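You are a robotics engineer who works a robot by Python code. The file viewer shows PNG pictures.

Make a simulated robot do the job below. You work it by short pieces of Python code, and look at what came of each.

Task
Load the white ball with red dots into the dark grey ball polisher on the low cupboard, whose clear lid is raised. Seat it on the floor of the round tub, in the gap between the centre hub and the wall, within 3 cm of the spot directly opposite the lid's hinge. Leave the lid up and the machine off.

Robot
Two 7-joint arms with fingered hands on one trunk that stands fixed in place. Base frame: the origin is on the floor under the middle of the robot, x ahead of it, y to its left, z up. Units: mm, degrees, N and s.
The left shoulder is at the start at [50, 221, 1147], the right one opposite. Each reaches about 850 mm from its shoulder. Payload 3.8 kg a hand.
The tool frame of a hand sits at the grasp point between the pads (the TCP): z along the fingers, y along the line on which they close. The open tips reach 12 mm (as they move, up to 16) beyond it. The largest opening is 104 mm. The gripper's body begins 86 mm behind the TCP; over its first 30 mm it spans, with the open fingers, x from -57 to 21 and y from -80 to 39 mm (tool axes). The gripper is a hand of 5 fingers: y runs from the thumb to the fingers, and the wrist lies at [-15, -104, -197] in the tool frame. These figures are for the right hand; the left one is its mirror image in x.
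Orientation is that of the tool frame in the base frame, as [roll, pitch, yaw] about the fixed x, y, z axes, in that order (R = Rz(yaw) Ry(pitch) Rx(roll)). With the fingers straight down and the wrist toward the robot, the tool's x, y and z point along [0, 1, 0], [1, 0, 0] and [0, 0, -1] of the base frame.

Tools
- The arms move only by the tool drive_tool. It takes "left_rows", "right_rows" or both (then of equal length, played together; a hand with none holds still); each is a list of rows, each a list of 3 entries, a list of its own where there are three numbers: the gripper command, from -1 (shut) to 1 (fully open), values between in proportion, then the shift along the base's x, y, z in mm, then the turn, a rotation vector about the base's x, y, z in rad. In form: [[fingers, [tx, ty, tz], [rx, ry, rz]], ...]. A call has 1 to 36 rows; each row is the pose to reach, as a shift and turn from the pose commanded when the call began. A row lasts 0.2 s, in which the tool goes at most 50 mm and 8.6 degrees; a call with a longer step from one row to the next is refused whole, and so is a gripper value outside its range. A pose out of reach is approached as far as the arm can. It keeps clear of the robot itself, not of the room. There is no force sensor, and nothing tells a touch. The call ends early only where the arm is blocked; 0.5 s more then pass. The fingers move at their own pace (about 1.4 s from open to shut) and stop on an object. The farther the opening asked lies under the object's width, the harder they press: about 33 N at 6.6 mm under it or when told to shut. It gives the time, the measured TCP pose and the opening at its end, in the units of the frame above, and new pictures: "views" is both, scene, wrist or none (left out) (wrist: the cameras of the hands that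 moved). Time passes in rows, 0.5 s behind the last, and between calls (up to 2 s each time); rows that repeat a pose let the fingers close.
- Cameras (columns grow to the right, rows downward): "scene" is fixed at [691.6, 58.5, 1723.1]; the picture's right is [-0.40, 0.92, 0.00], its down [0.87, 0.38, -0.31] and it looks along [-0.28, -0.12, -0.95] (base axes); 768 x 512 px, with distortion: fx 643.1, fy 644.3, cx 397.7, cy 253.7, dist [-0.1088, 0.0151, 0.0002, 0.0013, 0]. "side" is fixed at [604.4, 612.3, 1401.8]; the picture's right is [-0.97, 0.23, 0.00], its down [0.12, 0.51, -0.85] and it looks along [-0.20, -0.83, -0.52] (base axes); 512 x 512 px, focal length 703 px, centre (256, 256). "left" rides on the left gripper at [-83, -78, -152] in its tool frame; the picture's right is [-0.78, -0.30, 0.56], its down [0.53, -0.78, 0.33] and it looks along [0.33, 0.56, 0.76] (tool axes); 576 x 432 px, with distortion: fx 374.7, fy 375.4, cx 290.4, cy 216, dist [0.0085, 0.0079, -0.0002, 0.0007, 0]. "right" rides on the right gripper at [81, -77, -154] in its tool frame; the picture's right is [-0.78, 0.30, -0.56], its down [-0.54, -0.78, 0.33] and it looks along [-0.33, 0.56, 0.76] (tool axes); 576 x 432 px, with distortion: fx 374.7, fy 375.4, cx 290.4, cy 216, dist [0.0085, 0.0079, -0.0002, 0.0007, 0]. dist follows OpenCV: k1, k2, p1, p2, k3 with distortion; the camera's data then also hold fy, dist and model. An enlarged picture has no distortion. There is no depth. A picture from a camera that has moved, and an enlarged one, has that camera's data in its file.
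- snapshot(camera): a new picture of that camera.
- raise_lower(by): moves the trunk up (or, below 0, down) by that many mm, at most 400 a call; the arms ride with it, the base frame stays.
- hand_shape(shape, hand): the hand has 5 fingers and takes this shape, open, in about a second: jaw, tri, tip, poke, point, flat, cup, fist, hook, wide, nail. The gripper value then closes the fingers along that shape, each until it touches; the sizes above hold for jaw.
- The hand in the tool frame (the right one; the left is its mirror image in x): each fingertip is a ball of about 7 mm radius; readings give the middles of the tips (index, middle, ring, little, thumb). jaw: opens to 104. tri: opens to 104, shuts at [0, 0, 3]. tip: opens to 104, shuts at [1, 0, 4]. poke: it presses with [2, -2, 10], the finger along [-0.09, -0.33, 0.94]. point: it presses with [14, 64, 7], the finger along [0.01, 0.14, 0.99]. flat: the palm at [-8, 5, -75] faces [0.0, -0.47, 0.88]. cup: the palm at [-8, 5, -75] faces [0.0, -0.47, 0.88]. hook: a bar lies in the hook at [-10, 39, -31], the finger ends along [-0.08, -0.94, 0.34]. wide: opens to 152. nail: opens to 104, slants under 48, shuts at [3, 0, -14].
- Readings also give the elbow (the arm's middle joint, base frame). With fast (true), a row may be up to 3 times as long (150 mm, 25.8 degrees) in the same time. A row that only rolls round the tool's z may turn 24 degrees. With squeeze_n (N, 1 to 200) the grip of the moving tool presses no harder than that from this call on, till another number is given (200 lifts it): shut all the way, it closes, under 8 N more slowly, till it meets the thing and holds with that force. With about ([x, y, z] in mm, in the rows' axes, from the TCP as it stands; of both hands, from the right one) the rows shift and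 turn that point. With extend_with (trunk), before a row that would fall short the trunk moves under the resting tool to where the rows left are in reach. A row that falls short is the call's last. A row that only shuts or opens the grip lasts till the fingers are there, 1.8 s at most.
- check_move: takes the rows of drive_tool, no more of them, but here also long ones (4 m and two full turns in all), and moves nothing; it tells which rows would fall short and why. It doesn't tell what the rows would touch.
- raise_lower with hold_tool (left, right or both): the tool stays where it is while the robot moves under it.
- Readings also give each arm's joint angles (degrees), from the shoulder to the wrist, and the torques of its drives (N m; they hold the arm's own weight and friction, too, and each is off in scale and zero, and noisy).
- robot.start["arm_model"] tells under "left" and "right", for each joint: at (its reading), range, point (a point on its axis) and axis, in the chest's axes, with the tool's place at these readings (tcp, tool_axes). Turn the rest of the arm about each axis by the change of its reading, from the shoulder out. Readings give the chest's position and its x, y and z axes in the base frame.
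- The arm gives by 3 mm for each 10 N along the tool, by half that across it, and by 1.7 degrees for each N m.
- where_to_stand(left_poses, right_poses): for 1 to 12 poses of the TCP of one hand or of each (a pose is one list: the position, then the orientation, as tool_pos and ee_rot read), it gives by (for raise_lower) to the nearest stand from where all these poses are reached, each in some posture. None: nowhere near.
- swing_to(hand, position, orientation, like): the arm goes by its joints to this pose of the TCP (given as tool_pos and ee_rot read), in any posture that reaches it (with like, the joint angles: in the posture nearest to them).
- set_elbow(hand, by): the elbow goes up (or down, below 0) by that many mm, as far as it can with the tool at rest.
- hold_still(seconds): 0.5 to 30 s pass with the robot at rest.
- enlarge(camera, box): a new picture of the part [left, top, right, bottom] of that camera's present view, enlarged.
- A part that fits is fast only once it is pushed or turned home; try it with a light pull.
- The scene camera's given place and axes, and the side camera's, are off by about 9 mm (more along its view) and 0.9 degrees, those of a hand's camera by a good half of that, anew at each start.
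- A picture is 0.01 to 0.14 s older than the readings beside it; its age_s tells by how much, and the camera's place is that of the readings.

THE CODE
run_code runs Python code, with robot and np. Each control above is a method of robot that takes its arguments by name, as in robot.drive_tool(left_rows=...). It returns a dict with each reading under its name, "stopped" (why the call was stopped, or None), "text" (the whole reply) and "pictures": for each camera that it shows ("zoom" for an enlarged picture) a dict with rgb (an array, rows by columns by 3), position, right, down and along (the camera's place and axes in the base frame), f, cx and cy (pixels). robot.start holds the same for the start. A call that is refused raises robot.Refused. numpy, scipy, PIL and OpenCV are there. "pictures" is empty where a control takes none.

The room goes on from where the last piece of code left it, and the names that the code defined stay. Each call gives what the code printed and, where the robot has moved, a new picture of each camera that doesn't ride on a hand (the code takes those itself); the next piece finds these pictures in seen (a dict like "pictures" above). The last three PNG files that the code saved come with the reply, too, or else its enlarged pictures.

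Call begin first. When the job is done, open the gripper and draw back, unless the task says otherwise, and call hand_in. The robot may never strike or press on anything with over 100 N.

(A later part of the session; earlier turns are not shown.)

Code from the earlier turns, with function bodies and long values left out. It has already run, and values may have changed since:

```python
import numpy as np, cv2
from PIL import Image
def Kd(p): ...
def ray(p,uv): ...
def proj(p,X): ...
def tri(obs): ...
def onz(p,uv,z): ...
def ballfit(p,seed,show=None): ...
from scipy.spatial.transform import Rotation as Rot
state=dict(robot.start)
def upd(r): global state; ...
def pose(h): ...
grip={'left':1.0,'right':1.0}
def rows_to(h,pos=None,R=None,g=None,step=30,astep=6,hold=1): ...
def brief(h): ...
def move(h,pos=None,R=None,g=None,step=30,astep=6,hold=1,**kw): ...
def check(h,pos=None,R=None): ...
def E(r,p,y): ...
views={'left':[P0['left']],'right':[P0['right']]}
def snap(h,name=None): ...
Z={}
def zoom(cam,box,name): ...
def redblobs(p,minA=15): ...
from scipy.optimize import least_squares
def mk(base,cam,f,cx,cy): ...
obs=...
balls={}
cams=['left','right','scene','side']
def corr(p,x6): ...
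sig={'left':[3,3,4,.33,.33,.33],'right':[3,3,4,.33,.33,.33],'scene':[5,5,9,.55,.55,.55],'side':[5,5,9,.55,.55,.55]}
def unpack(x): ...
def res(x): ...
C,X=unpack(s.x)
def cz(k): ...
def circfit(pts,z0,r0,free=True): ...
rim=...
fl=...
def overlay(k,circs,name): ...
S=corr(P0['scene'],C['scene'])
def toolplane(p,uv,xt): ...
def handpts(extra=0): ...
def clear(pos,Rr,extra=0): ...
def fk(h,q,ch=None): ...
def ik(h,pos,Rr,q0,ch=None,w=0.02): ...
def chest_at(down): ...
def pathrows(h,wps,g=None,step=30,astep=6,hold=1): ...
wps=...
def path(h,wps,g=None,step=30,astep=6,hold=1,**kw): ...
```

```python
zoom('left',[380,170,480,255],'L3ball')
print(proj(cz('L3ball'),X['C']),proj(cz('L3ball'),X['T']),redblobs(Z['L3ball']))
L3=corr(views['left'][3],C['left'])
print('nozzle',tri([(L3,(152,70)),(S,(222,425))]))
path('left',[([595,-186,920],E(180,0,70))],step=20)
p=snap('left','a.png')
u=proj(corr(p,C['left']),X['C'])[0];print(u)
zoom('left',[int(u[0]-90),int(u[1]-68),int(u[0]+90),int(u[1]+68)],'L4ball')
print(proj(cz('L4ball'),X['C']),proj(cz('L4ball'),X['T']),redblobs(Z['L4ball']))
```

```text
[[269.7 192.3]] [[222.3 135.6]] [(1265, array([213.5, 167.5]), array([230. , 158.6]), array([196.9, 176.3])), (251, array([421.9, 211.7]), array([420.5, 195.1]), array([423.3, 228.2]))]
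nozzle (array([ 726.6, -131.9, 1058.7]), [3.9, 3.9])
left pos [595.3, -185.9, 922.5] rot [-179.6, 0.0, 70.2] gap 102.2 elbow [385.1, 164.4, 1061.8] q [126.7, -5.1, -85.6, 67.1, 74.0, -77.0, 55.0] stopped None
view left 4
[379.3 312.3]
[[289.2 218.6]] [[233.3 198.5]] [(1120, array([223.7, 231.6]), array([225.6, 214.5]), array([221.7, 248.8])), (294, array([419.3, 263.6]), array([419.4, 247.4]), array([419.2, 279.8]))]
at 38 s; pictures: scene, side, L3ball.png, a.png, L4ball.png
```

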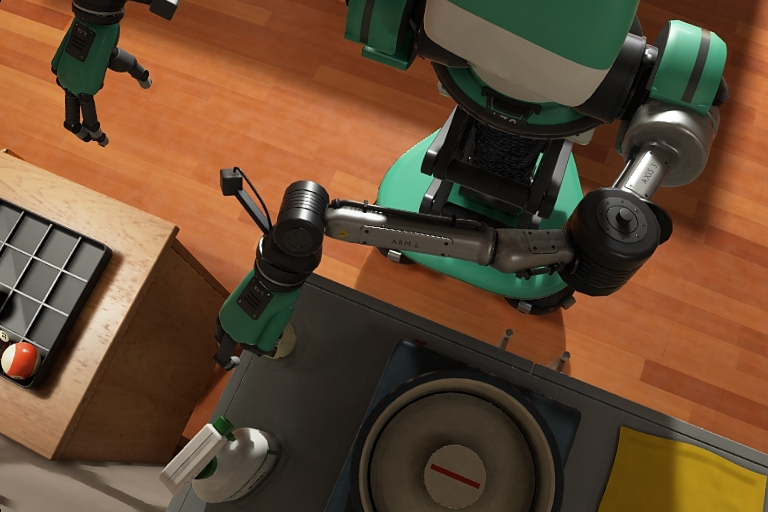

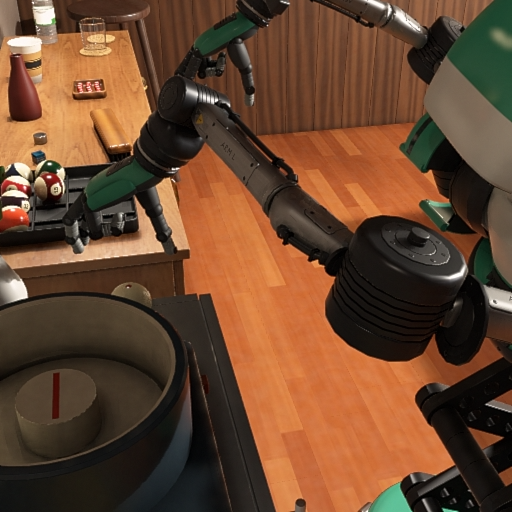

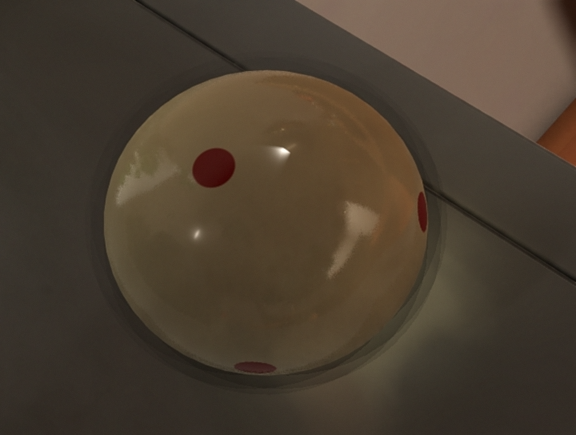

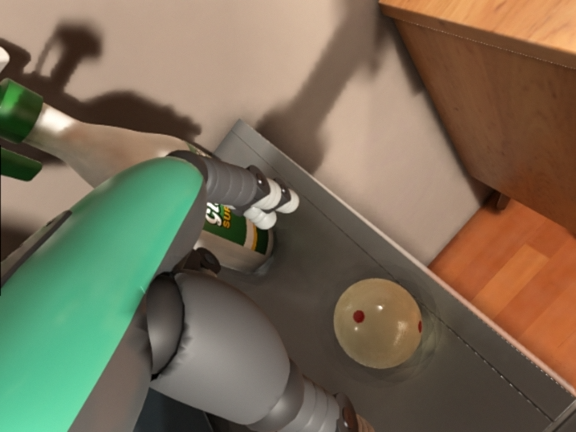

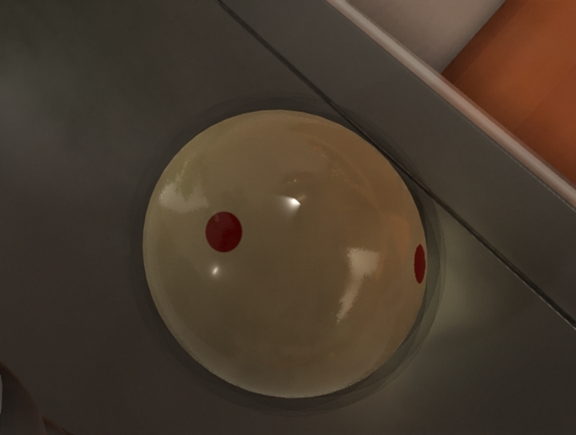

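```python
p=zoom('left',[225,160,325,240],'L4tips')
tp,tR=pose('left');ft=np.array(state['left_fingertips']);print(ft)
print(proj(p,tp+tR.apply(ft)));print(proj(cz('L4tips'),tp+tR.apply(ft)), p['f'])
p=zoom('right',[260,160,400,265],'R5tips')
tp,tR=pose('right');ft=np.array(state['right_fingertips']);print(ft)
print(proj(p,tp+tR.apply(ft)));print(proj(cz('R5tips'),tp+tR.apply(ft)), p['f'])
p=zoom('side',[50,170,200,320],'D4')
tp,tR=pose('left');ft=np.array(state['left_fingertips'])
print(proj(p,tp+tR.apply(ft)));print(proj(cz('D4'),tp+tR.apply(ft)), p['f'])
```

```text
[[ -8.5  57.9   2.7]
 [  9.   58.8   3.4]
 [ 25.3  -6.8 -55.2]
 [ 35.3  -8.6 -60.6]
 [ -0.2 -60.4   2.1]]
[[ 250.8  170.2]
 [ 132.7  255.6]
 [-340.7  778.8]
 [-490.7  853.4]
 [ 577.9 1382. ]]
[[ 347.5  192.7]
 [ 225.3  280.1]
 [-227.4  829.1]
 [-379.9  906.7]
 [ 721.1 1453.7]] 2041.4
[[  8.9  48.2   3.5]
 [ -8.8  48.9   3.4]
 [-25.5  -7.7 -54.6]
 [-37.1  -7.9 -60.4]
 [ -0.9 -48.2   2.7]]
[[150.8 185.3]
 [247.3 248.4]
 [593.8 598.1]
 [719.7 644.8]
 [-32.3 918.7]]
[[150.4 171.4]
 [249.6 235.8]
 [607.9 594.8]
 [738.4 642.7]
 [-36.8 925.4]] 1542.8
[[107.7 289.4]
 [ 90.7 314.6]
 [229.4 209.9]
 [224.7 210.6]
 [402.6 316. ]]
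[[121.8 229.9]
 [104.9 254.8]
 [243.6 149.7]
 [239.  150.2]
 [416.6 257. ]] 2400.8
at 38 s; pictures: L4tips.png, R5tips.png, D4.png
```

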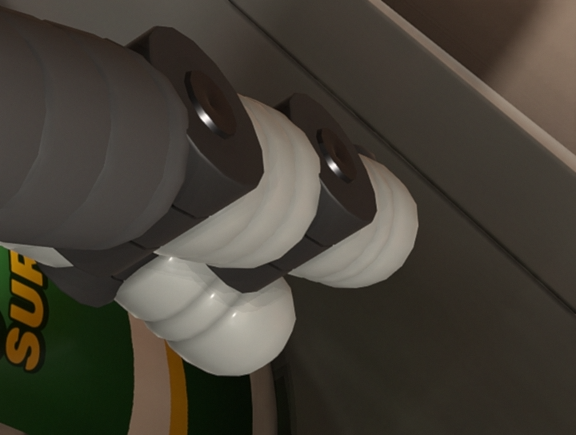

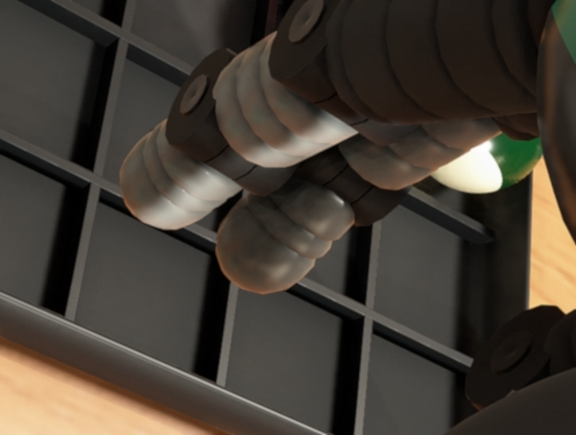

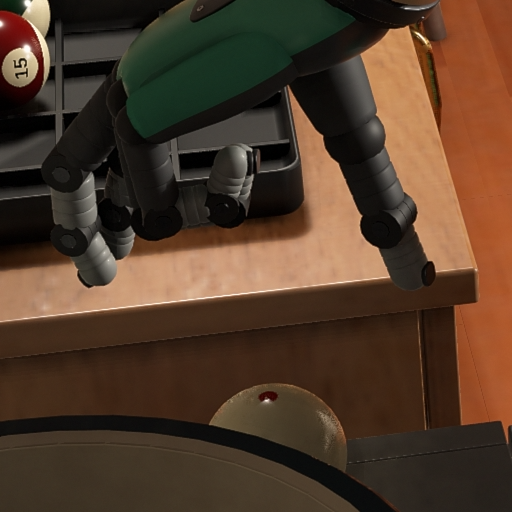

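```python
tpL,tRL=pose('left');ftL=np.array(state['left_fingertips']);tpR,tRR=pose('right');ftR=np.array(state['right_fingertips'])
known=[('L4tips',tpL+tRL.apply(ftL[0]),(353,223),0.8),('L4tips',tpL+tRL.apply(ftL[1]),(232,312),0.8),
('R5tips',tpR+tRR.apply(ftR[0]),(171,179),0.8),('R5tips',tpR+tRR.apply(ftR[1]),(267,243),0.8),
('D4',tpL+tRL.apply(ftL[1]),(97,266),1.5),('D4',tpL+tRL.apply(ftL[0]),(116,240),1.5),('D4',tpL+tRL.apply(ftL[4]),(410,267),1.5)]
t0,R0_=views['right'][4]['tool']
known+=[('side_tri',t0+R0_.apply([9.5,36,4.2]),(210,271),1.5),('side_tri',t0+R0_.apply([0.1,-36.3,3.5]),(349,229),1.5)]
obs+=[('T','L3ball',(213.5,167.5)),('T','L4ball',(223.7,231.6)),('U','L3ball',(255,368)),('T','D4',(268,396))]
def edgefit(p,seed):
    im=cv2.GaussianBlur(p['rgb'].astype(np.float32),(0,0),1.0);s=(im[...,0]+im[...,1]-2*im[...,2])/(im.sum(2)+30)
    cx,cy,r=seed;pts=[]
    for a in np.linspace(0,2*np.pi,120,endpoint=False):
        rr=np.arange(r*0.88,r*1.12,0.25);xs=cx+rr*np.cos(a);ys=cy+rr*np.sin(a)
        v=cv2.remap(s,xs[None].astype(np.float32),ys[None].astype(np.float32),cv2.INTER_LINEAR)[0]
        i=np.argmin(np.gradient(v));pts.append((xs[i],ys[i]))
    V=np.array([ray(p,q)[1] for q in pts]);keep=np.ones(len(V),bool)
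    for it in range(8):
        n=np.linalg.lstsq(V[keep],np.ones(keep.sum()),rcond=None)[0]
        c=n/np.linalg.norm(n);ang=np.arccos(np.clip(V@c,-1,1));al=np.median(ang[keep]);e=abs(ang-al);keep=e<max(2.0*np.median(e),1e-4)
    return c,al,keep.sum()
for k,seed in (('L3ball',(266,222,157)),('L4ball',(285,254,143))):
    c,al,n=edgefit(Z[k],seed);balls[k]=(c,al);print(k,n,28.575/np.sin(al),proj(Z[k],Z[k]['position']+c*500))
    obs.append(('C',k,tuple(proj(Z[k],Z[k]['position']+c*500)[0])))
def vid(k): return k[:2] if k[0] in 'LR' and k[1].isdigit() else None
def BA():
    global C,X,VN,RB
    names=sorted(set(o[0] for o in obs));vs=sorted(set(vid(o[1]) for o in obs)-{None})
    X0={n:tri([(Z[k],uv) for m,k,uv in obs if m==n])[0] for n in names};nn=len(names)
    def unpack(x):
        return {c:x[6*i:6*i+6] for i,c in enumerate(cams)},{n:x[24+3*i:27+3*i] for i,n in enumerate(names)},{v:x[24+3*nn+6*i:30+3*nn+6*i] for i,v in enumerate(vs)},x[-1]
    def res(x):
        C,X,VN,rb=unpack(x);r=[];cache={}
        def cam(k,noise=True):
            if (k,noise) not in cache: cache[k,noise]=corr(Z[k],C[Z[k]['cam']]+(VN.get(vid(k),0) if noise else 0))
            return cache[k,noise]
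        for n,k,uv in obs:
            p=cam(k);d=np.linalg.norm(X[n]-p['position']);r+=list((proj(p,X[n])[0]-uv)/p['f']*d/0.4)
        for k,Xk,uv,sg in known:
            p=cam(k,False);d=np.linalg.norm(Xk-p['position']);r+=list((proj(p,Xk)[0]-uv)/p['f']*d/sg)
        for k,(c,al) in balls.items():
            d=rb/np.sin(al);r.append((np.linalg.norm(X['C']-cam(k)['position'])-d)/(0.006*d))
        r+=[(np.linalg.norm(X['T']-X['C'])-rb)/0.4,(np.linalg.norm(X['U']-X['C'])-rb)/0.4,(X['A'][2]-X['B'][2])/0.3,(rb-28.575)/0.5]
        for c in cams: r+=list(C[c]/np.array(sig[c]))
        for v in vs: r+=list(VN[v]/np.array([.7,.7,.7,.15,.15,.15]))
        return np.array(r)
    s=least_squares(res,np.concatenate([np.zeros(24)]+[X0[n] for n in names]+[np.zeros(6*len(vs)),[28.575]]))
    C,X,VN,RB=unpack(s.x);sd=unpack(np.sqrt(np.diag(np.linalg.inv(s.jac.T@s.jac))))
    np.set_printoptions(precision=2);print(s.cost,RB);print(C);print(X);print(sd[1]);print(VN);print(np.round(s.fun[:2*len(obs)+2*len(known)+len(balls)+4],1))
BA()
```

```text
L3ball 85 381.0627098800564 [[260.5 222.1]]
L4ball 87 262.14905238657366 [[280.9 249. ]]
26.85025769789395 28.52044110328782
{'left': array([-9.58, -4.4 ,  8.8 ,  0.29, -0.42,  0.06]), 'right': array([-2.81,  0.76,  1.32, -0.05,  0.14,  0.29]), 'scene': array([-2.26, -3.09, -3.79,  0.78, -0.42,  0.84]), 'side': array([-3.23,  3.57, 11.32, -0.92, -0.12, -0.17])}
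{'A': array([674.44,  80.96, 951.85]), 'B': array([674.59, 140.3 , 951.73]), 'C': array([ 596.67, -183.5 ,  830.94]), 'T': array([ 596.56, -183.48,  859.24]), 'U': array([ 578.8 , -161.45,  831.14])}
{'A': array([0.82, 0.71, 1.09]), 'B': array([0.91, 0.73, 1.14]), 'C': array([0.76, 0.8 , 1.06]), 'T': array([0.72, 0.76, 0.98]), 'U': array([0.76, 0.78, 1.09])}
{'L0': array([-0.1 ,  0.14,  0.09, -0.05, -0.04,  0.02]), 'L1': array([ 0.11,  0.47, -0.05, -0.17,  0.06,  0.06]), 'L2': array([ 0.05, -0.16, -0.15,  0.11,  0.02, -0.08]), 'L3': array([-0.08, -0.4 ,  0.09,  0.11, -0.02, -0.03]), 'L4': array([-0.3 ,  0.59,  0.34, -0.09, -0.07,  0.03]), 'R0': array([ 0.08, -0.11, -0.06,  0.03,  0.01,  0.  ]), 'R1': array([ 0.28,  0.13, -0.71, -0.01,  0.02,  0.  ]), 'R2': array([ 0.26,  0.31,  0.77, -0.08,  0.13,  0.06])}
[ 0.2 -0.  -0.1  0.5 -0.1 -0.7  0.2 -0.  -0.2 -0.2  0.3  0.2  0.2  0.4  0.3  0.4  0.4  0.1 -0.4  0.1 -0.   0.5 -0.  -0.6  0.1  0.3 -0.2 -0.2  0.
  0.3  0.2 -0.1 -0.1 -0.1 -0.  -0.3  0.2 -0.3  0.3 -0.3  0.2 -0.1 -0.2  0.1  0.1 -0.2 -0.2  0.  -0.4  0.2  0.2  0.1 -0.2  0.1 -0.   0.4 -0.1  0.2
 -0.2 -0.4  0.2 -0.  -0.2 -0.2 -0.4  0.3 -0.2 -0.1 -0.1  0.1  0.3 -0.   0.1  0.   0.1 -0.6 -0.5 -0.8 -0.7 -0.2 -0.6 -0.3  0.  -0.2 -0.5 -0.   0.6
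  0.1 -0.3  0.1 -0.1  0.3 -0.3 -0.2 -0.3 -0.3 -0.3  0.3  1.4 -0.6 -0.3  0.4 -0.1]
at 38 s; pictures: none, as the robot has not moved
```

```python
def cz(k): return corr(Z[k],C[Z[k]['cam']]+VN.get(vid(k),0))
hub=(X['A']+X['B'])/2
rimc=circfit([q for q in rim if q not in (('R2tub',(400,80)),('R2tub',(200,305)))],1000,115);flc=circfit(fl,910,110,False)
print('hub r',[np.hypot(*(onz(cz('Stub'),uv,hub[2])[:2]-hub[:2])) for uv in((264,404),(421,404),(342,322),(342,486))])
print('liner inner r',[np.hypot(*(onz(cz(k),uv,rimc[2])[:2]-hub[:2])) for k,uv in(('Stub',(110,410)),('Stub',(587,420)),('R2tub',(93,130)),('L2tub',(427,150)),('R1tub',(350,268)),('Dtub',(334,215)))])
print('hinge top corners',tri([(cz('L1tub'),(101,84)),(cz('R2tub'),(518,104))]),tri([(cz('L1tub'),(60,149)),(cz('R2tub'),(462,37))]))
B0=X['C'].copy()
move('left',[B0[0],B0[1],880],E(180,0,70),g=0.6,step=15,hold=2)
move('left',[B0[0],B0[1],832.5],E(180,0,70),step=10,hold=2)
p=snap('left','a.png')
pc=corr(p,C['left']);print(proj(pc,B0))
zoom('side',[70,220,200,350],'D5')
```

```text
[674.45 110.5  983.26 108.49] [ 0.1 -0.1 -0.6 -1.8 -0.2 -0.  -0.2  0.2 -0.2 -0.2 -0.1  0.2  1.3  0.4  0.1  0.3  0.7  0.  -0.1]
[674.46 110.72 909.97  99.98] [ 0.3  0.7 -0.  -0.3 -0.6 -0.5  0.1 -0.1  0.5  0.5 -0.8  0.2  0.1 -0.2  0.3]
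hub r [np.float64(35.69248828478873), np.float64(35.93194416126081), np.float64(35.39931527609397), np.float64(35.31713479942422)]
liner inner r [np.float64(104.08727330857022), np.float64(104.35883491404662), np.float64(104.25553507806804), np.float64(104.79810677680962), np.float64(106.61656150071887), np.float64(104.34331914508925)]
hinge top corners (array([ 807.11,   84.44, 1017.43]), [1.2, 1.2]) (array([ 809.91,  137.95, 1014.39]), [0.2, 0.2])
left pos [595.4, -183.9, 877.0] rot [179.7, 0.1, 69.6] gap 83.0 elbow [392.9, 176.7, 1040.5] q [122.6, -3.1, -88.1, 71.7, 69.8, -73.8, 58.3] stopped None
left pos [598.5, -182.2, 832.5] rot [179.7, 0.0, 69.9] gap 82.7 elbow [395.9, 180.6, 1025.2] q [118.5, -2.7, -91.6, 73.3, 66.1, -70.5, 61.6] stopped None
view left 5
[[310.51 303.85]]
at 42 s; pictures: scene, side, a.png, D5.png
```

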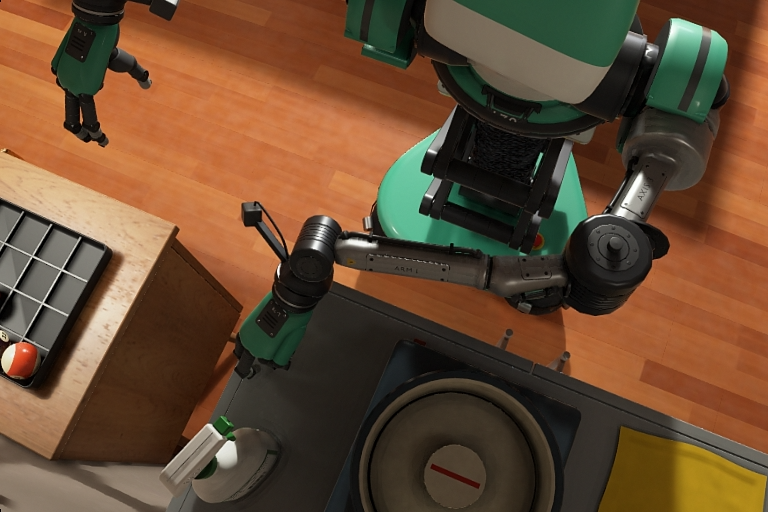

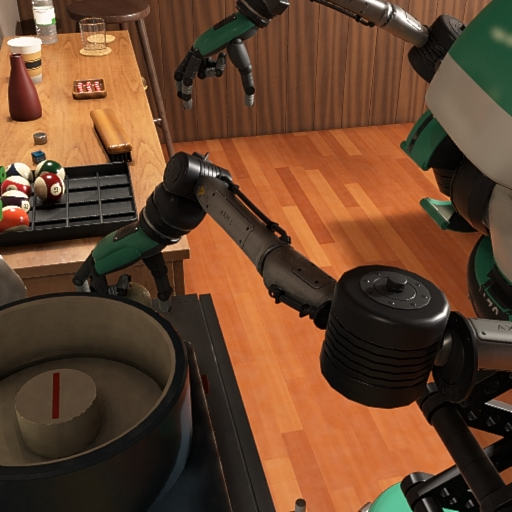

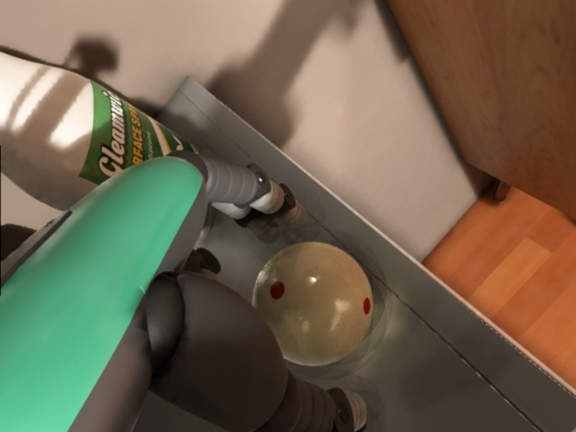

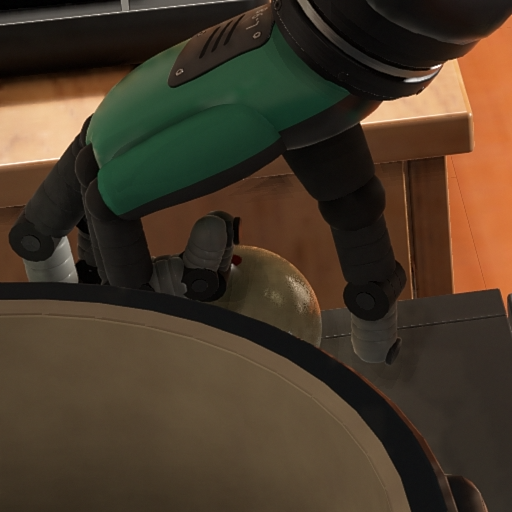

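```python
move('left',[B0[0],B0[1],832.5],E(180,0,70),hold=2)
move('left',g=0.25,hold=2)
rows=[[g,[0,0,0],[0,0,0]] for g in (0.18,0.12,0.06,0.0,-0.2,-0.5,-1,-1)]
upd(robot.drive_tool(left_rows=rows,squeeze_n=15));grip['left']=-1;brief('left');print(state['left_fingertips'])
p=snap('left','a.png')
```

```text
left pos [597.1, -185.2, 832.3] rot [-179.5, 0.0, 70.0] gap 82.7 elbow [397.3, 178.6, 1024.3] q [118.5, -3.1, -91.4, 72.6, 66.8, -71.0, 60.9] stopped None
left pos [596.9, -185.3, 832.1] rot [-179.4, 0.0, 70.0] gap 66.2 elbow [397.3, 178.6, 1024.3] q [118.5, -3.2, -91.4, 72.6, 66.8, -71.0, 60.9] stopped None
left pos [596.9, -185.3, 832.1] rot [-179.4, 0.0, 70.0] gap 0.0 elbow [397.3, 178.6, 1024.3] q [118.5, -3.2, -91.4, 72.6, 66.8, -71.0, 60.9] stopped None
[[-8.9, 2.9, 4.2], [8.2, 1.3, 3.6], [25.2, -7.0, -58.6], [35.4, -8.4, -65.7], [-0.2, -2.7, 2.1]]
view left 6
at 48 s; pictures: scene, side, a.png
```

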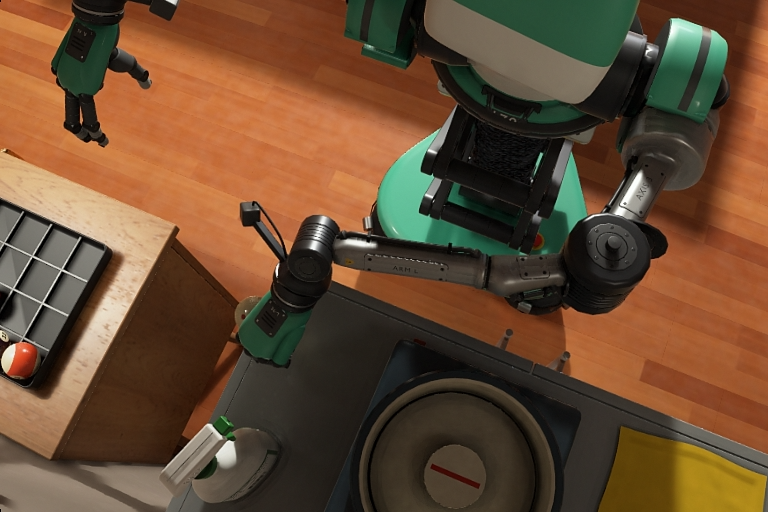

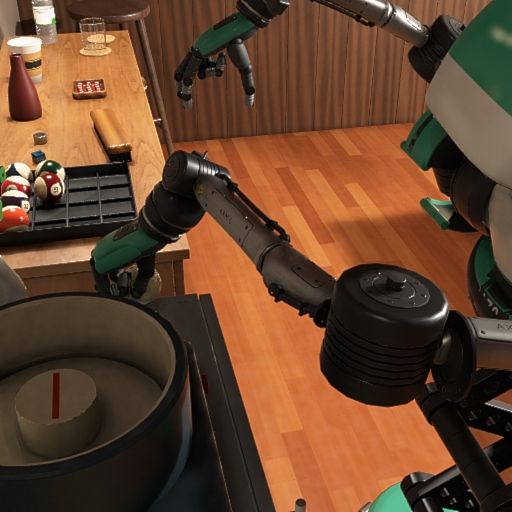

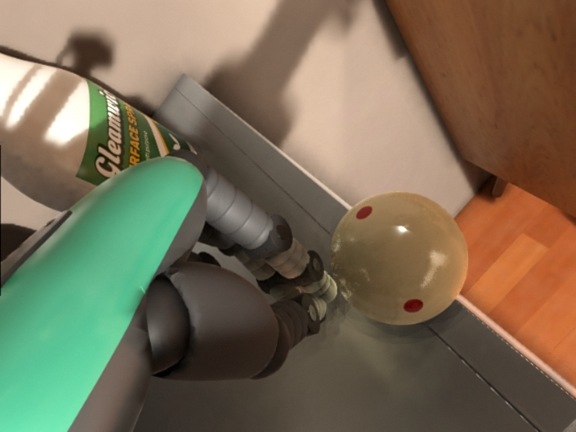

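```python
p=snap('left','a.png');print(p['age_s'])
zoom('scene',[200,260,340,380],'S6')
zoom('left',[300,170,500,340],'L7ball')
```

```text
view left 7
0.019
at 48 s; pictures: a.png, S6.png, L7ball.png
```

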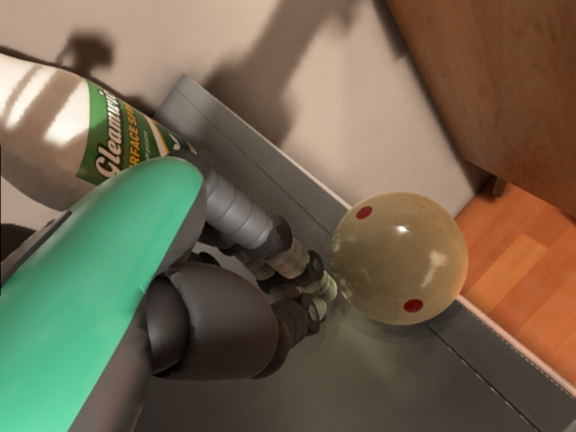

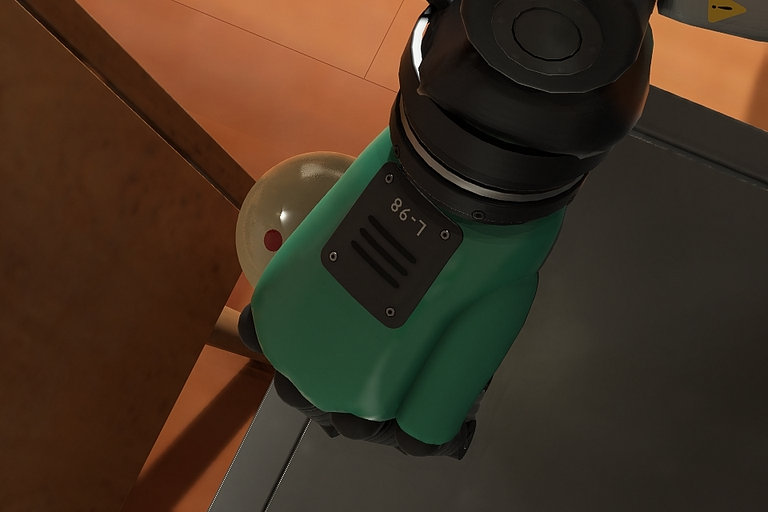

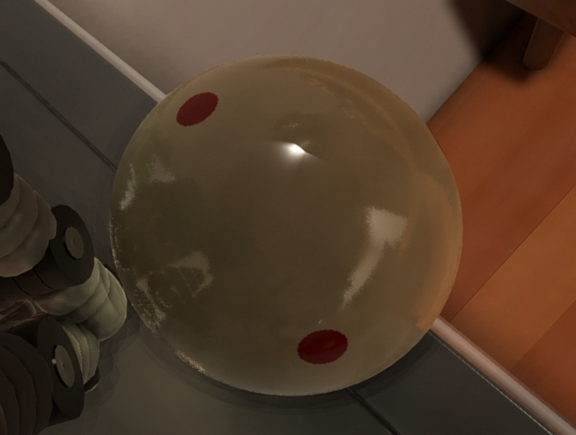

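```python
tp,tR=pose('left')
pz=cz('L7ball')
c,al,n=edgefit(pz,(287,224,174));Bn=pz['position']+c*28.55/np.sin(al);print(n,Bn,'tool',tR.inv().apply(Bn-tp))
Bz=pz['position']+c*(831-pz['position'][2])/c[2];print(Bz,'tool',tR.inv().apply(Bz-tp))
print('edge',[onz(pz,uv,802.4) for uv in((60,12),(160,98),(440,325),(560,420))])
print('seam',[onz(pz,uv,802.4) for uv in((5,65),(110,167),(355,392),(400,432))])
ps=cz('S6');print('edge scene',[onz(ps,uv,802.4) for uv in((210,510),(272,382))],'seam',onz(ps,(267,510),802.4))
print('dot',tri([(ps,(273,240)),(pz,(197,109))]))
# before the close
p5=corr(views['left'][5],C['left']);t5,R5=views['left'][5]['tool']
im=cv2.resize(p5['rgb'][150:432,200:450],None,fx=3,fy=3,interpolation=cv2.INTER_CUBIC);im=(255*(im/255.)**0.7).astype(np.uint8)
def mark(im,u,col=(0,255,255)): cv2.circle(im,(int((u[0]-200+.5)*3),int((u[1]-150+.5)*3)),2,col,-1)
for f in ([-9,48.5,3.5],[9,48.5,3.5],[0,-48.5,3]): mark(im,proj(p5,t5+R5.apply(f))[0])
def sil(p,Bc,r=28.55):
    v=Bc-p['position'];d=np.linalg.norm(v);v=v/d;a=np.cross(v,[0,0,1]);a/=np.linalg.norm(a);b=np.cross(v,a);al=np.arcsin(r/d)
    return proj(p,np.array([p['position']+d*(v*np.cos(al)+np.sin(al)*(a*np.cos(t)+b*np.sin(t))) for t in np.linspace(0,2*np.pi,48)]))
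for u in sil(p5,B0): mark(im,u,(255,0,255))
Image.fromarray(im).save('w.png')
```

```text
69 [ 579.22 -227.03  830.65] tool [-45.26  -2.33   1.48]
[ 579.06 -227.04  831.  ] tool [-45.33  -2.47   1.13]
edge [array([ 672.71, -230.76,  802.4 ]), array([ 632.68, -230.14,  802.4 ]), array([ 556.47, -230.8 ,  802.4 ]), array([ 533.51, -231.28,  802.4 ])]
seam [array([ 676.01, -211.27,  802.4 ]), array([ 631.08, -210.8 ,  802.4 ]), array([ 559.39, -211.76,  802.4 ]), array([ 549.49, -212.06,  802.4 ])]
edge scene [array([ 675.02, -226.96,  802.4 ]), array([ 627.95, -227.53,  802.4 ])] seam [ 667.54 -209.06  802.4 ]
dot (array([ 589.68, -232.84,  856.44]), [0.5, 0.5])
at 48 s; pictures: w.png
```

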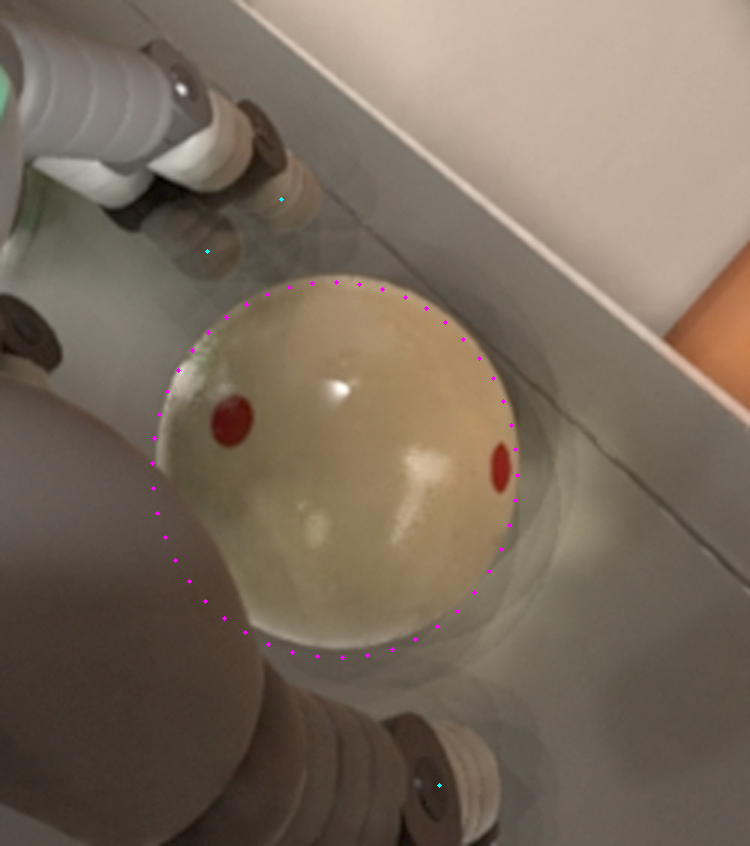

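```python
B1=np.array([579.1,-227.0,831.])
d=np.array([0.36,0.93,0])
rows=[[-1,(d*s+[0,0,z]).tolist(),[0,0,0]] for s,z in ((3,0),(8,0),(15,1),(24,4),(32,12),(38,30),(42,55),(42,80),(42,80))]
upd(robot.drive_tool(left_rows=rows));brief('left')
p=snap('left','a.png')
zoom('scene',[200,260,340,380],'S7')
```

```text
left pos [613.1, -146.2, 912.0] rot [-179.4, 0.0, 70.0] gap 0.0 elbow [392.1, 203.3, 1056.0] q [124.2, 1.9, -85.5, 72.3, 72.9, -76.0, 53.2] stopped None
view left 8
at 50 s; pictures: scene, side, a.png, S7.png
```

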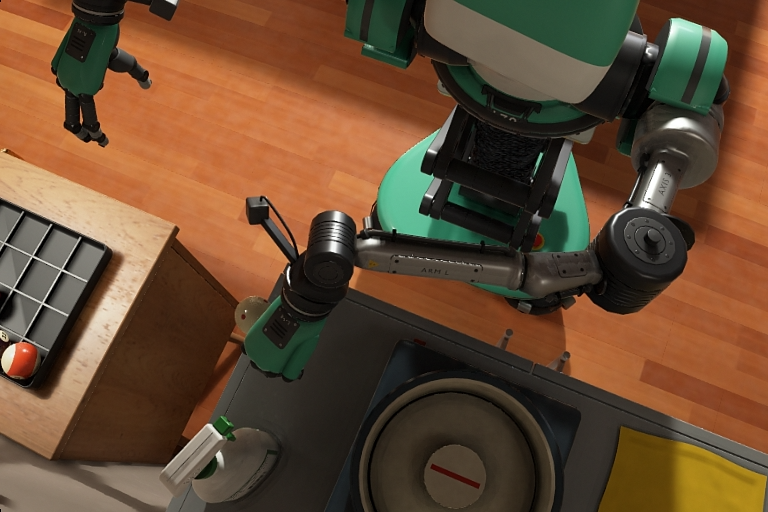

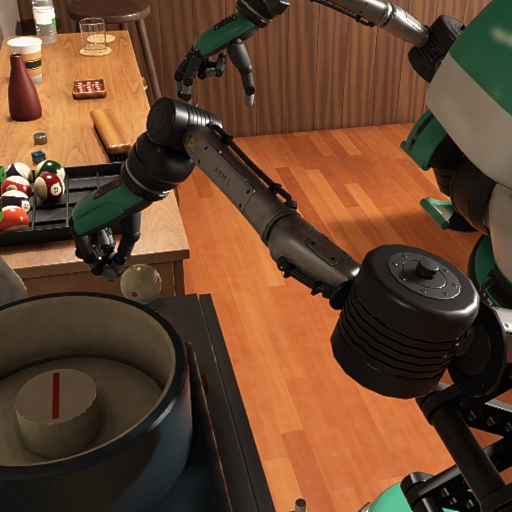

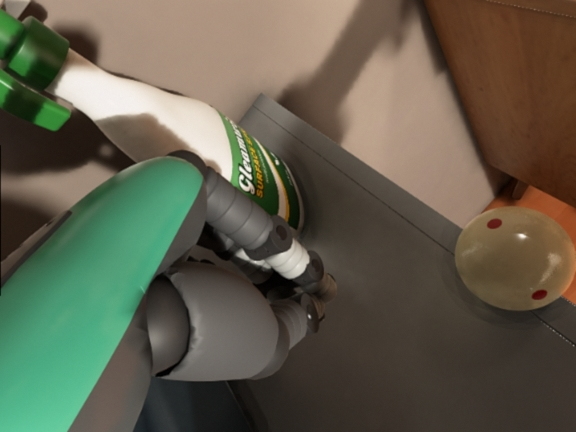

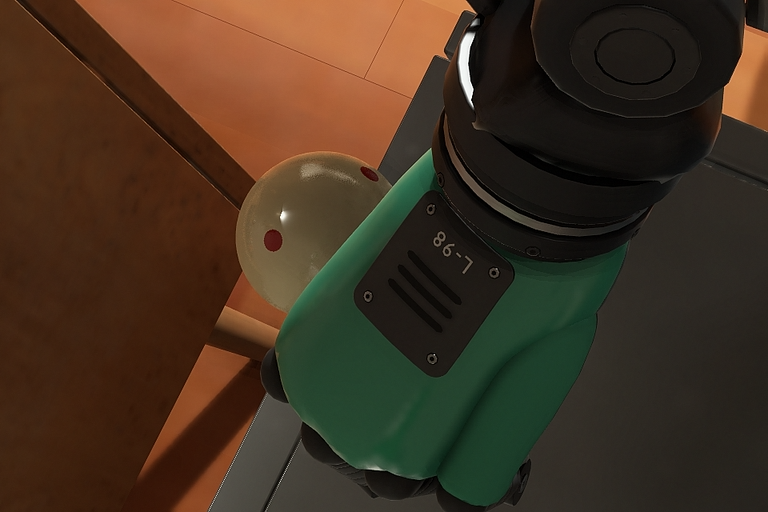

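```python
path('left',[([540,-100,1020],E(180,0,70)),([470,150,1050],E(180,0,65)),([470,260,1050],E(180,0,50))])
move('right',g=-0.5,hold=1);print(state['right_fingertips'])
wps=[([579,-315,950],E(180,0,77)),([579,-310,833],E(180,0,77)),([590,-160,833],E(180,0,77))]
print(robot.check_move(right_rows=pathrows('right',wps,hold=0))['text'])
```

```text
left pos [469.1, 258.5, 1049.7] rot [179.6, 0.0, 50.3] gap 0.0 elbow [207.6, 495.5, 1024.9] q [123.3, 73.5, -57.0, 109.6, 109.3, -93.2, 4.8] stopped None
right pos [420.6, -470.0, 1000.2] rot [-179.8, -0.1, 80.2] gap 26.9 elbow [21.0, -492.2, 1048.6] q [86.8, 114.3, -35.3, 114.7, -77.9, 79.9, -161.4] stopped None
[[9.6, 18.2, 4.6], [-9.3, 20.1, 2.6], [-25.5, -7.7, -54.6], [-35.9, -8.1, -61.4], [0.0, -20.2, 2.9]]
every row is in reach
right fingertips at the last pose, as now bent (base frame): [[610.0, -156.0, 828.0], [607.0, -173.0, 829.0], [577.0, -182.0, 887.0], [573.0, -193.0, 894.0], [569.0, -155.0, 829.0]]
at 56 s; pictures: scene, side
```

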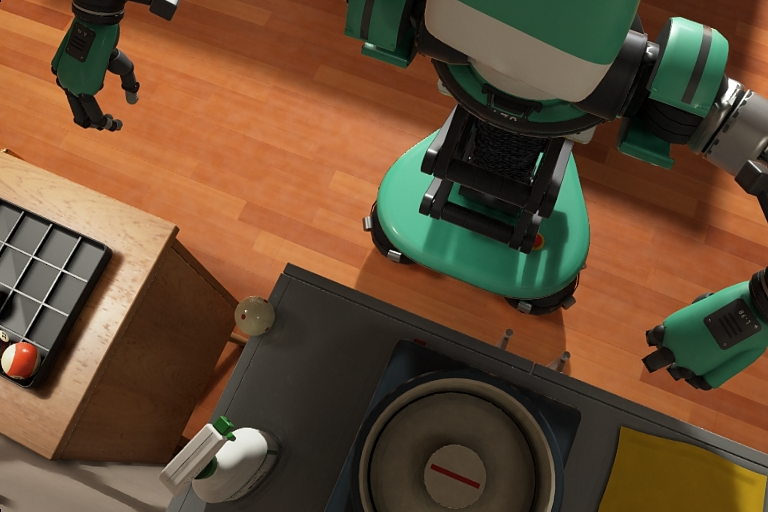

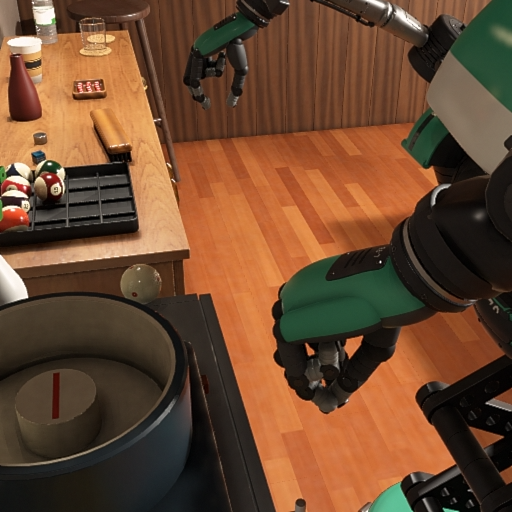

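```python
path('right',[([579,-320,950],E(180,0,77))])
snap('right','b.png')
path('right',[([579,-305,836],E(180,0,77))],step=15,hold=2)
p=snap('right','a.png');print(proj(corr(p,C['right']),B1))
zoom('scene',[170,230,330,370],'S8')
```

```text
right pos [579.1, -320.1, 948.3] rot [179.8, 0.7, 76.7] gap 27.0 elbow [264.0, -466.5, 942.7] q [87.1, 59.8, -32.9, 109.3, -121.4, 103.9, -137.7] stopped None
view right 5
right pos [580.5, -304.1, 836.9] rot [-179.9, -0.3, 77.1] gap 27.0 elbow [228.7, -480.2, 912.7] q [70.7, 66.1, -35.6, 116.8, -125.6, 88.3, -130.3] stopped None
view right 6
[[132.62 241.42]]
at 60 s; pictures: scene, side, b.png, a.png, S8.png
```

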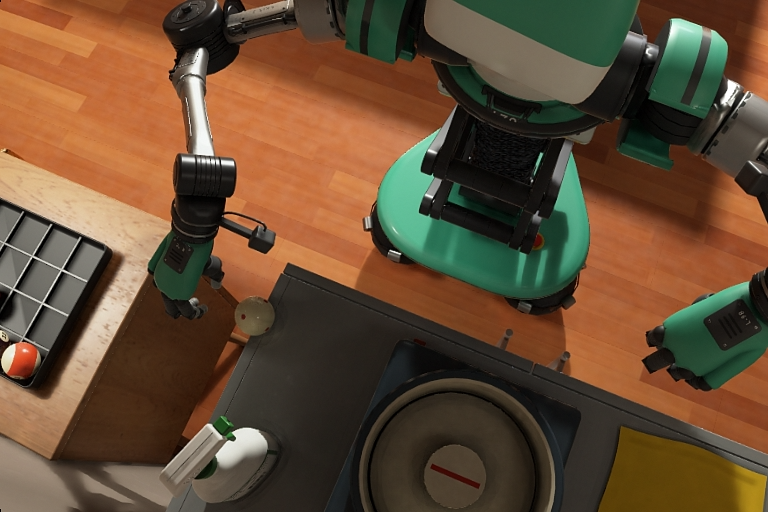

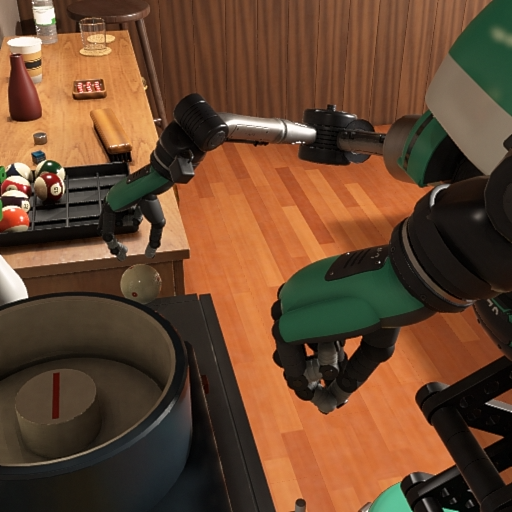

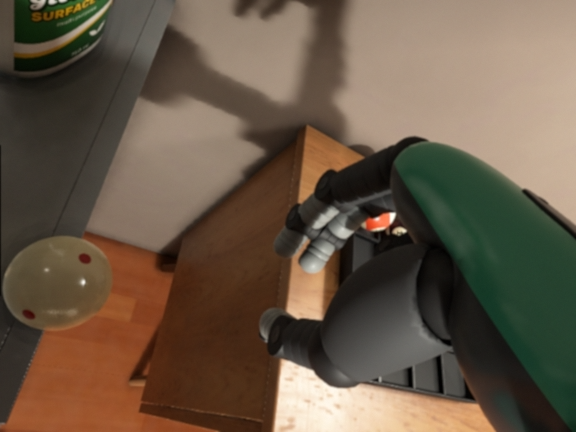

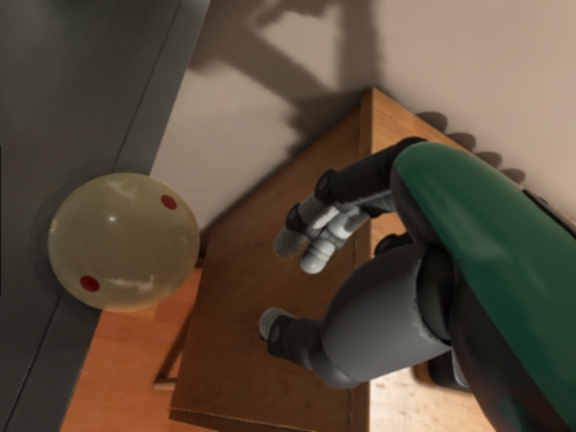

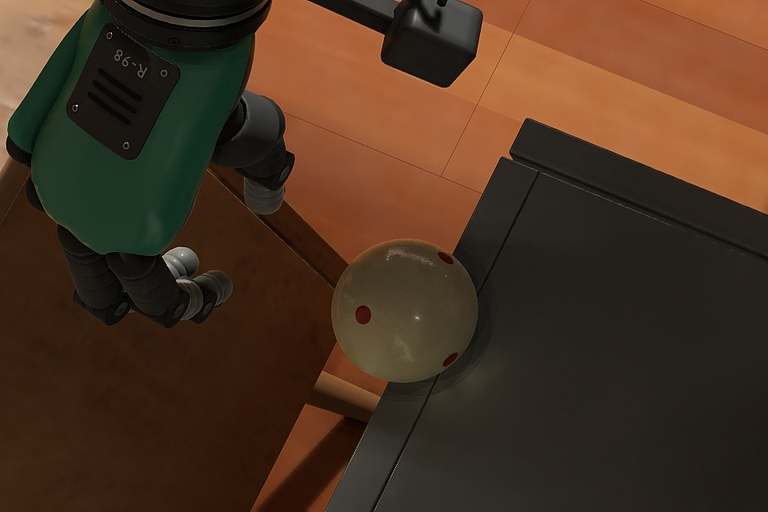

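```python
path('right',[([578,-272,835],E(180,0,77))],step=8,hold=0)
path('right',[([578,-225,835],E(180,0,77))],step=4,hold=2)
p=snap('right','a.png')
zoom('scene',[170,230,330,370],'S9')
```

```text
right pos [574.9, -272.5, 834.7] rot [179.7, 0.1, 77.3] gap 27.0 elbow [241.7, -467.4, 906.1] q [72.6, 61.7, -38.2, 119.1, -129.2, 92.3, -126.4] stopped None
right pos [579.3, -226.1, 834.3] rot [-179.9, -0.5, 76.7] gap 27.0 elbow [279.6, -441.4, 895.5] q [75.5, 53.0, -41.8, 118.5, -133.9, 98.0, -122.3] stopped None
view right 7
at 65 s; pictures: scene, side, a.png, S9.png
```

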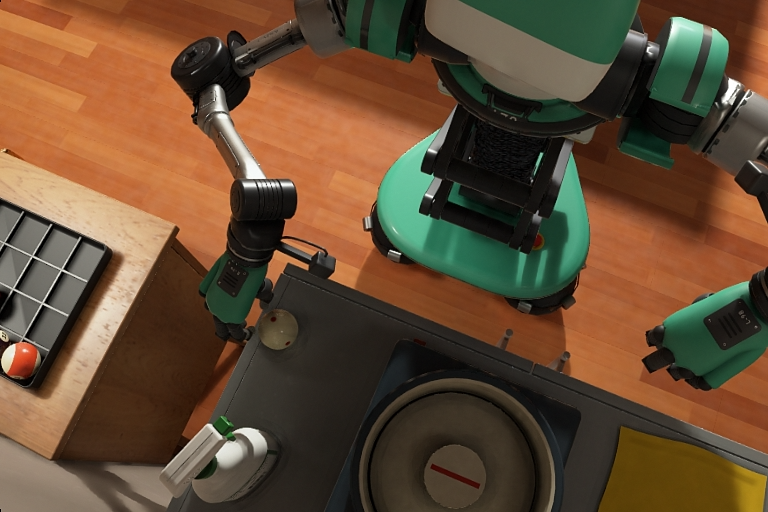

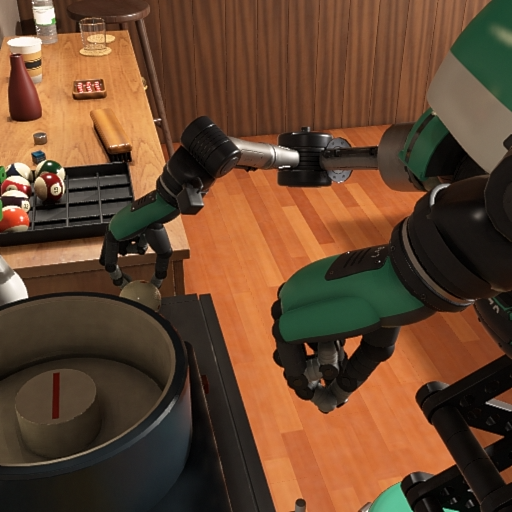

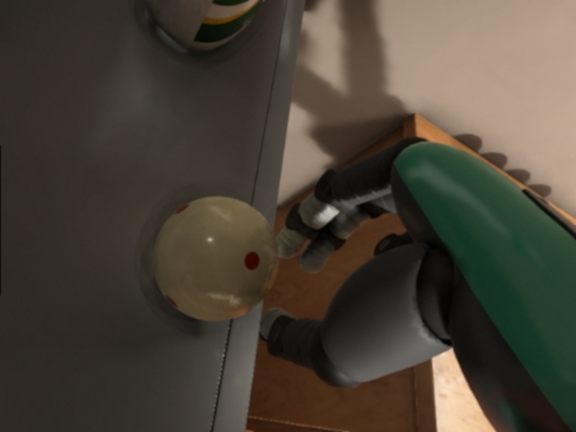

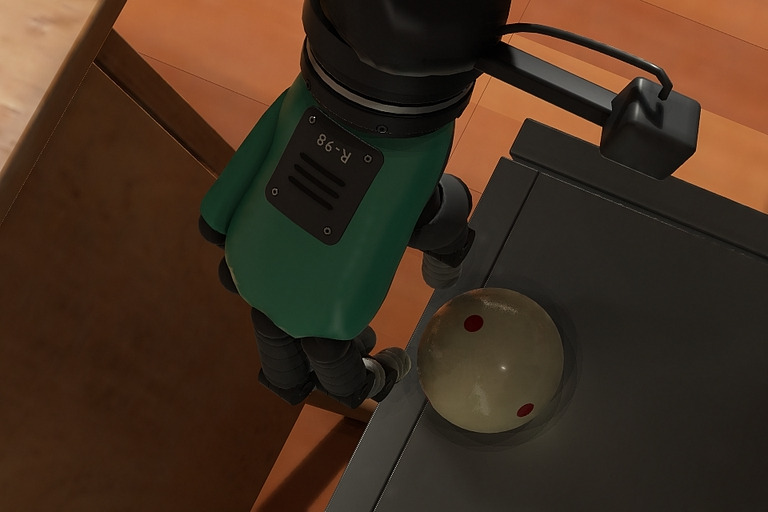

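```python
path('right',[([583,-165,835],E(180,0,77))],step=4,hold=2)
p=snap('right','a.png')
path('right',[([583,-200,840],E(180,0,77))],step=10,hold=1)
p=snap('right','b.png')
zoom('scene',[230,270,390,400],'S10')
```

```text
right pos [581.9, -163.2, 835.6] rot [-179.9, 0.2, 77.1] gap 27.0 elbow [317.8, -410.5, 906.8] q [86.0, 45.5, -53.6, 116.5, -134.5, 101.3, -114.8] stopped None
view right 8
right pos [582.8, -201.6, 840.1] rot [-179.9, 0.1, 77.1] gap 27.0 elbow [297.2, -432.8, 911.4] q [84.7, 51.6, -51.0, 117.2, -131.7, 98.2, -118.2] stopped None
view right 9
at 70 s; pictures: scene, side, a.png, b.png, S10.png
```

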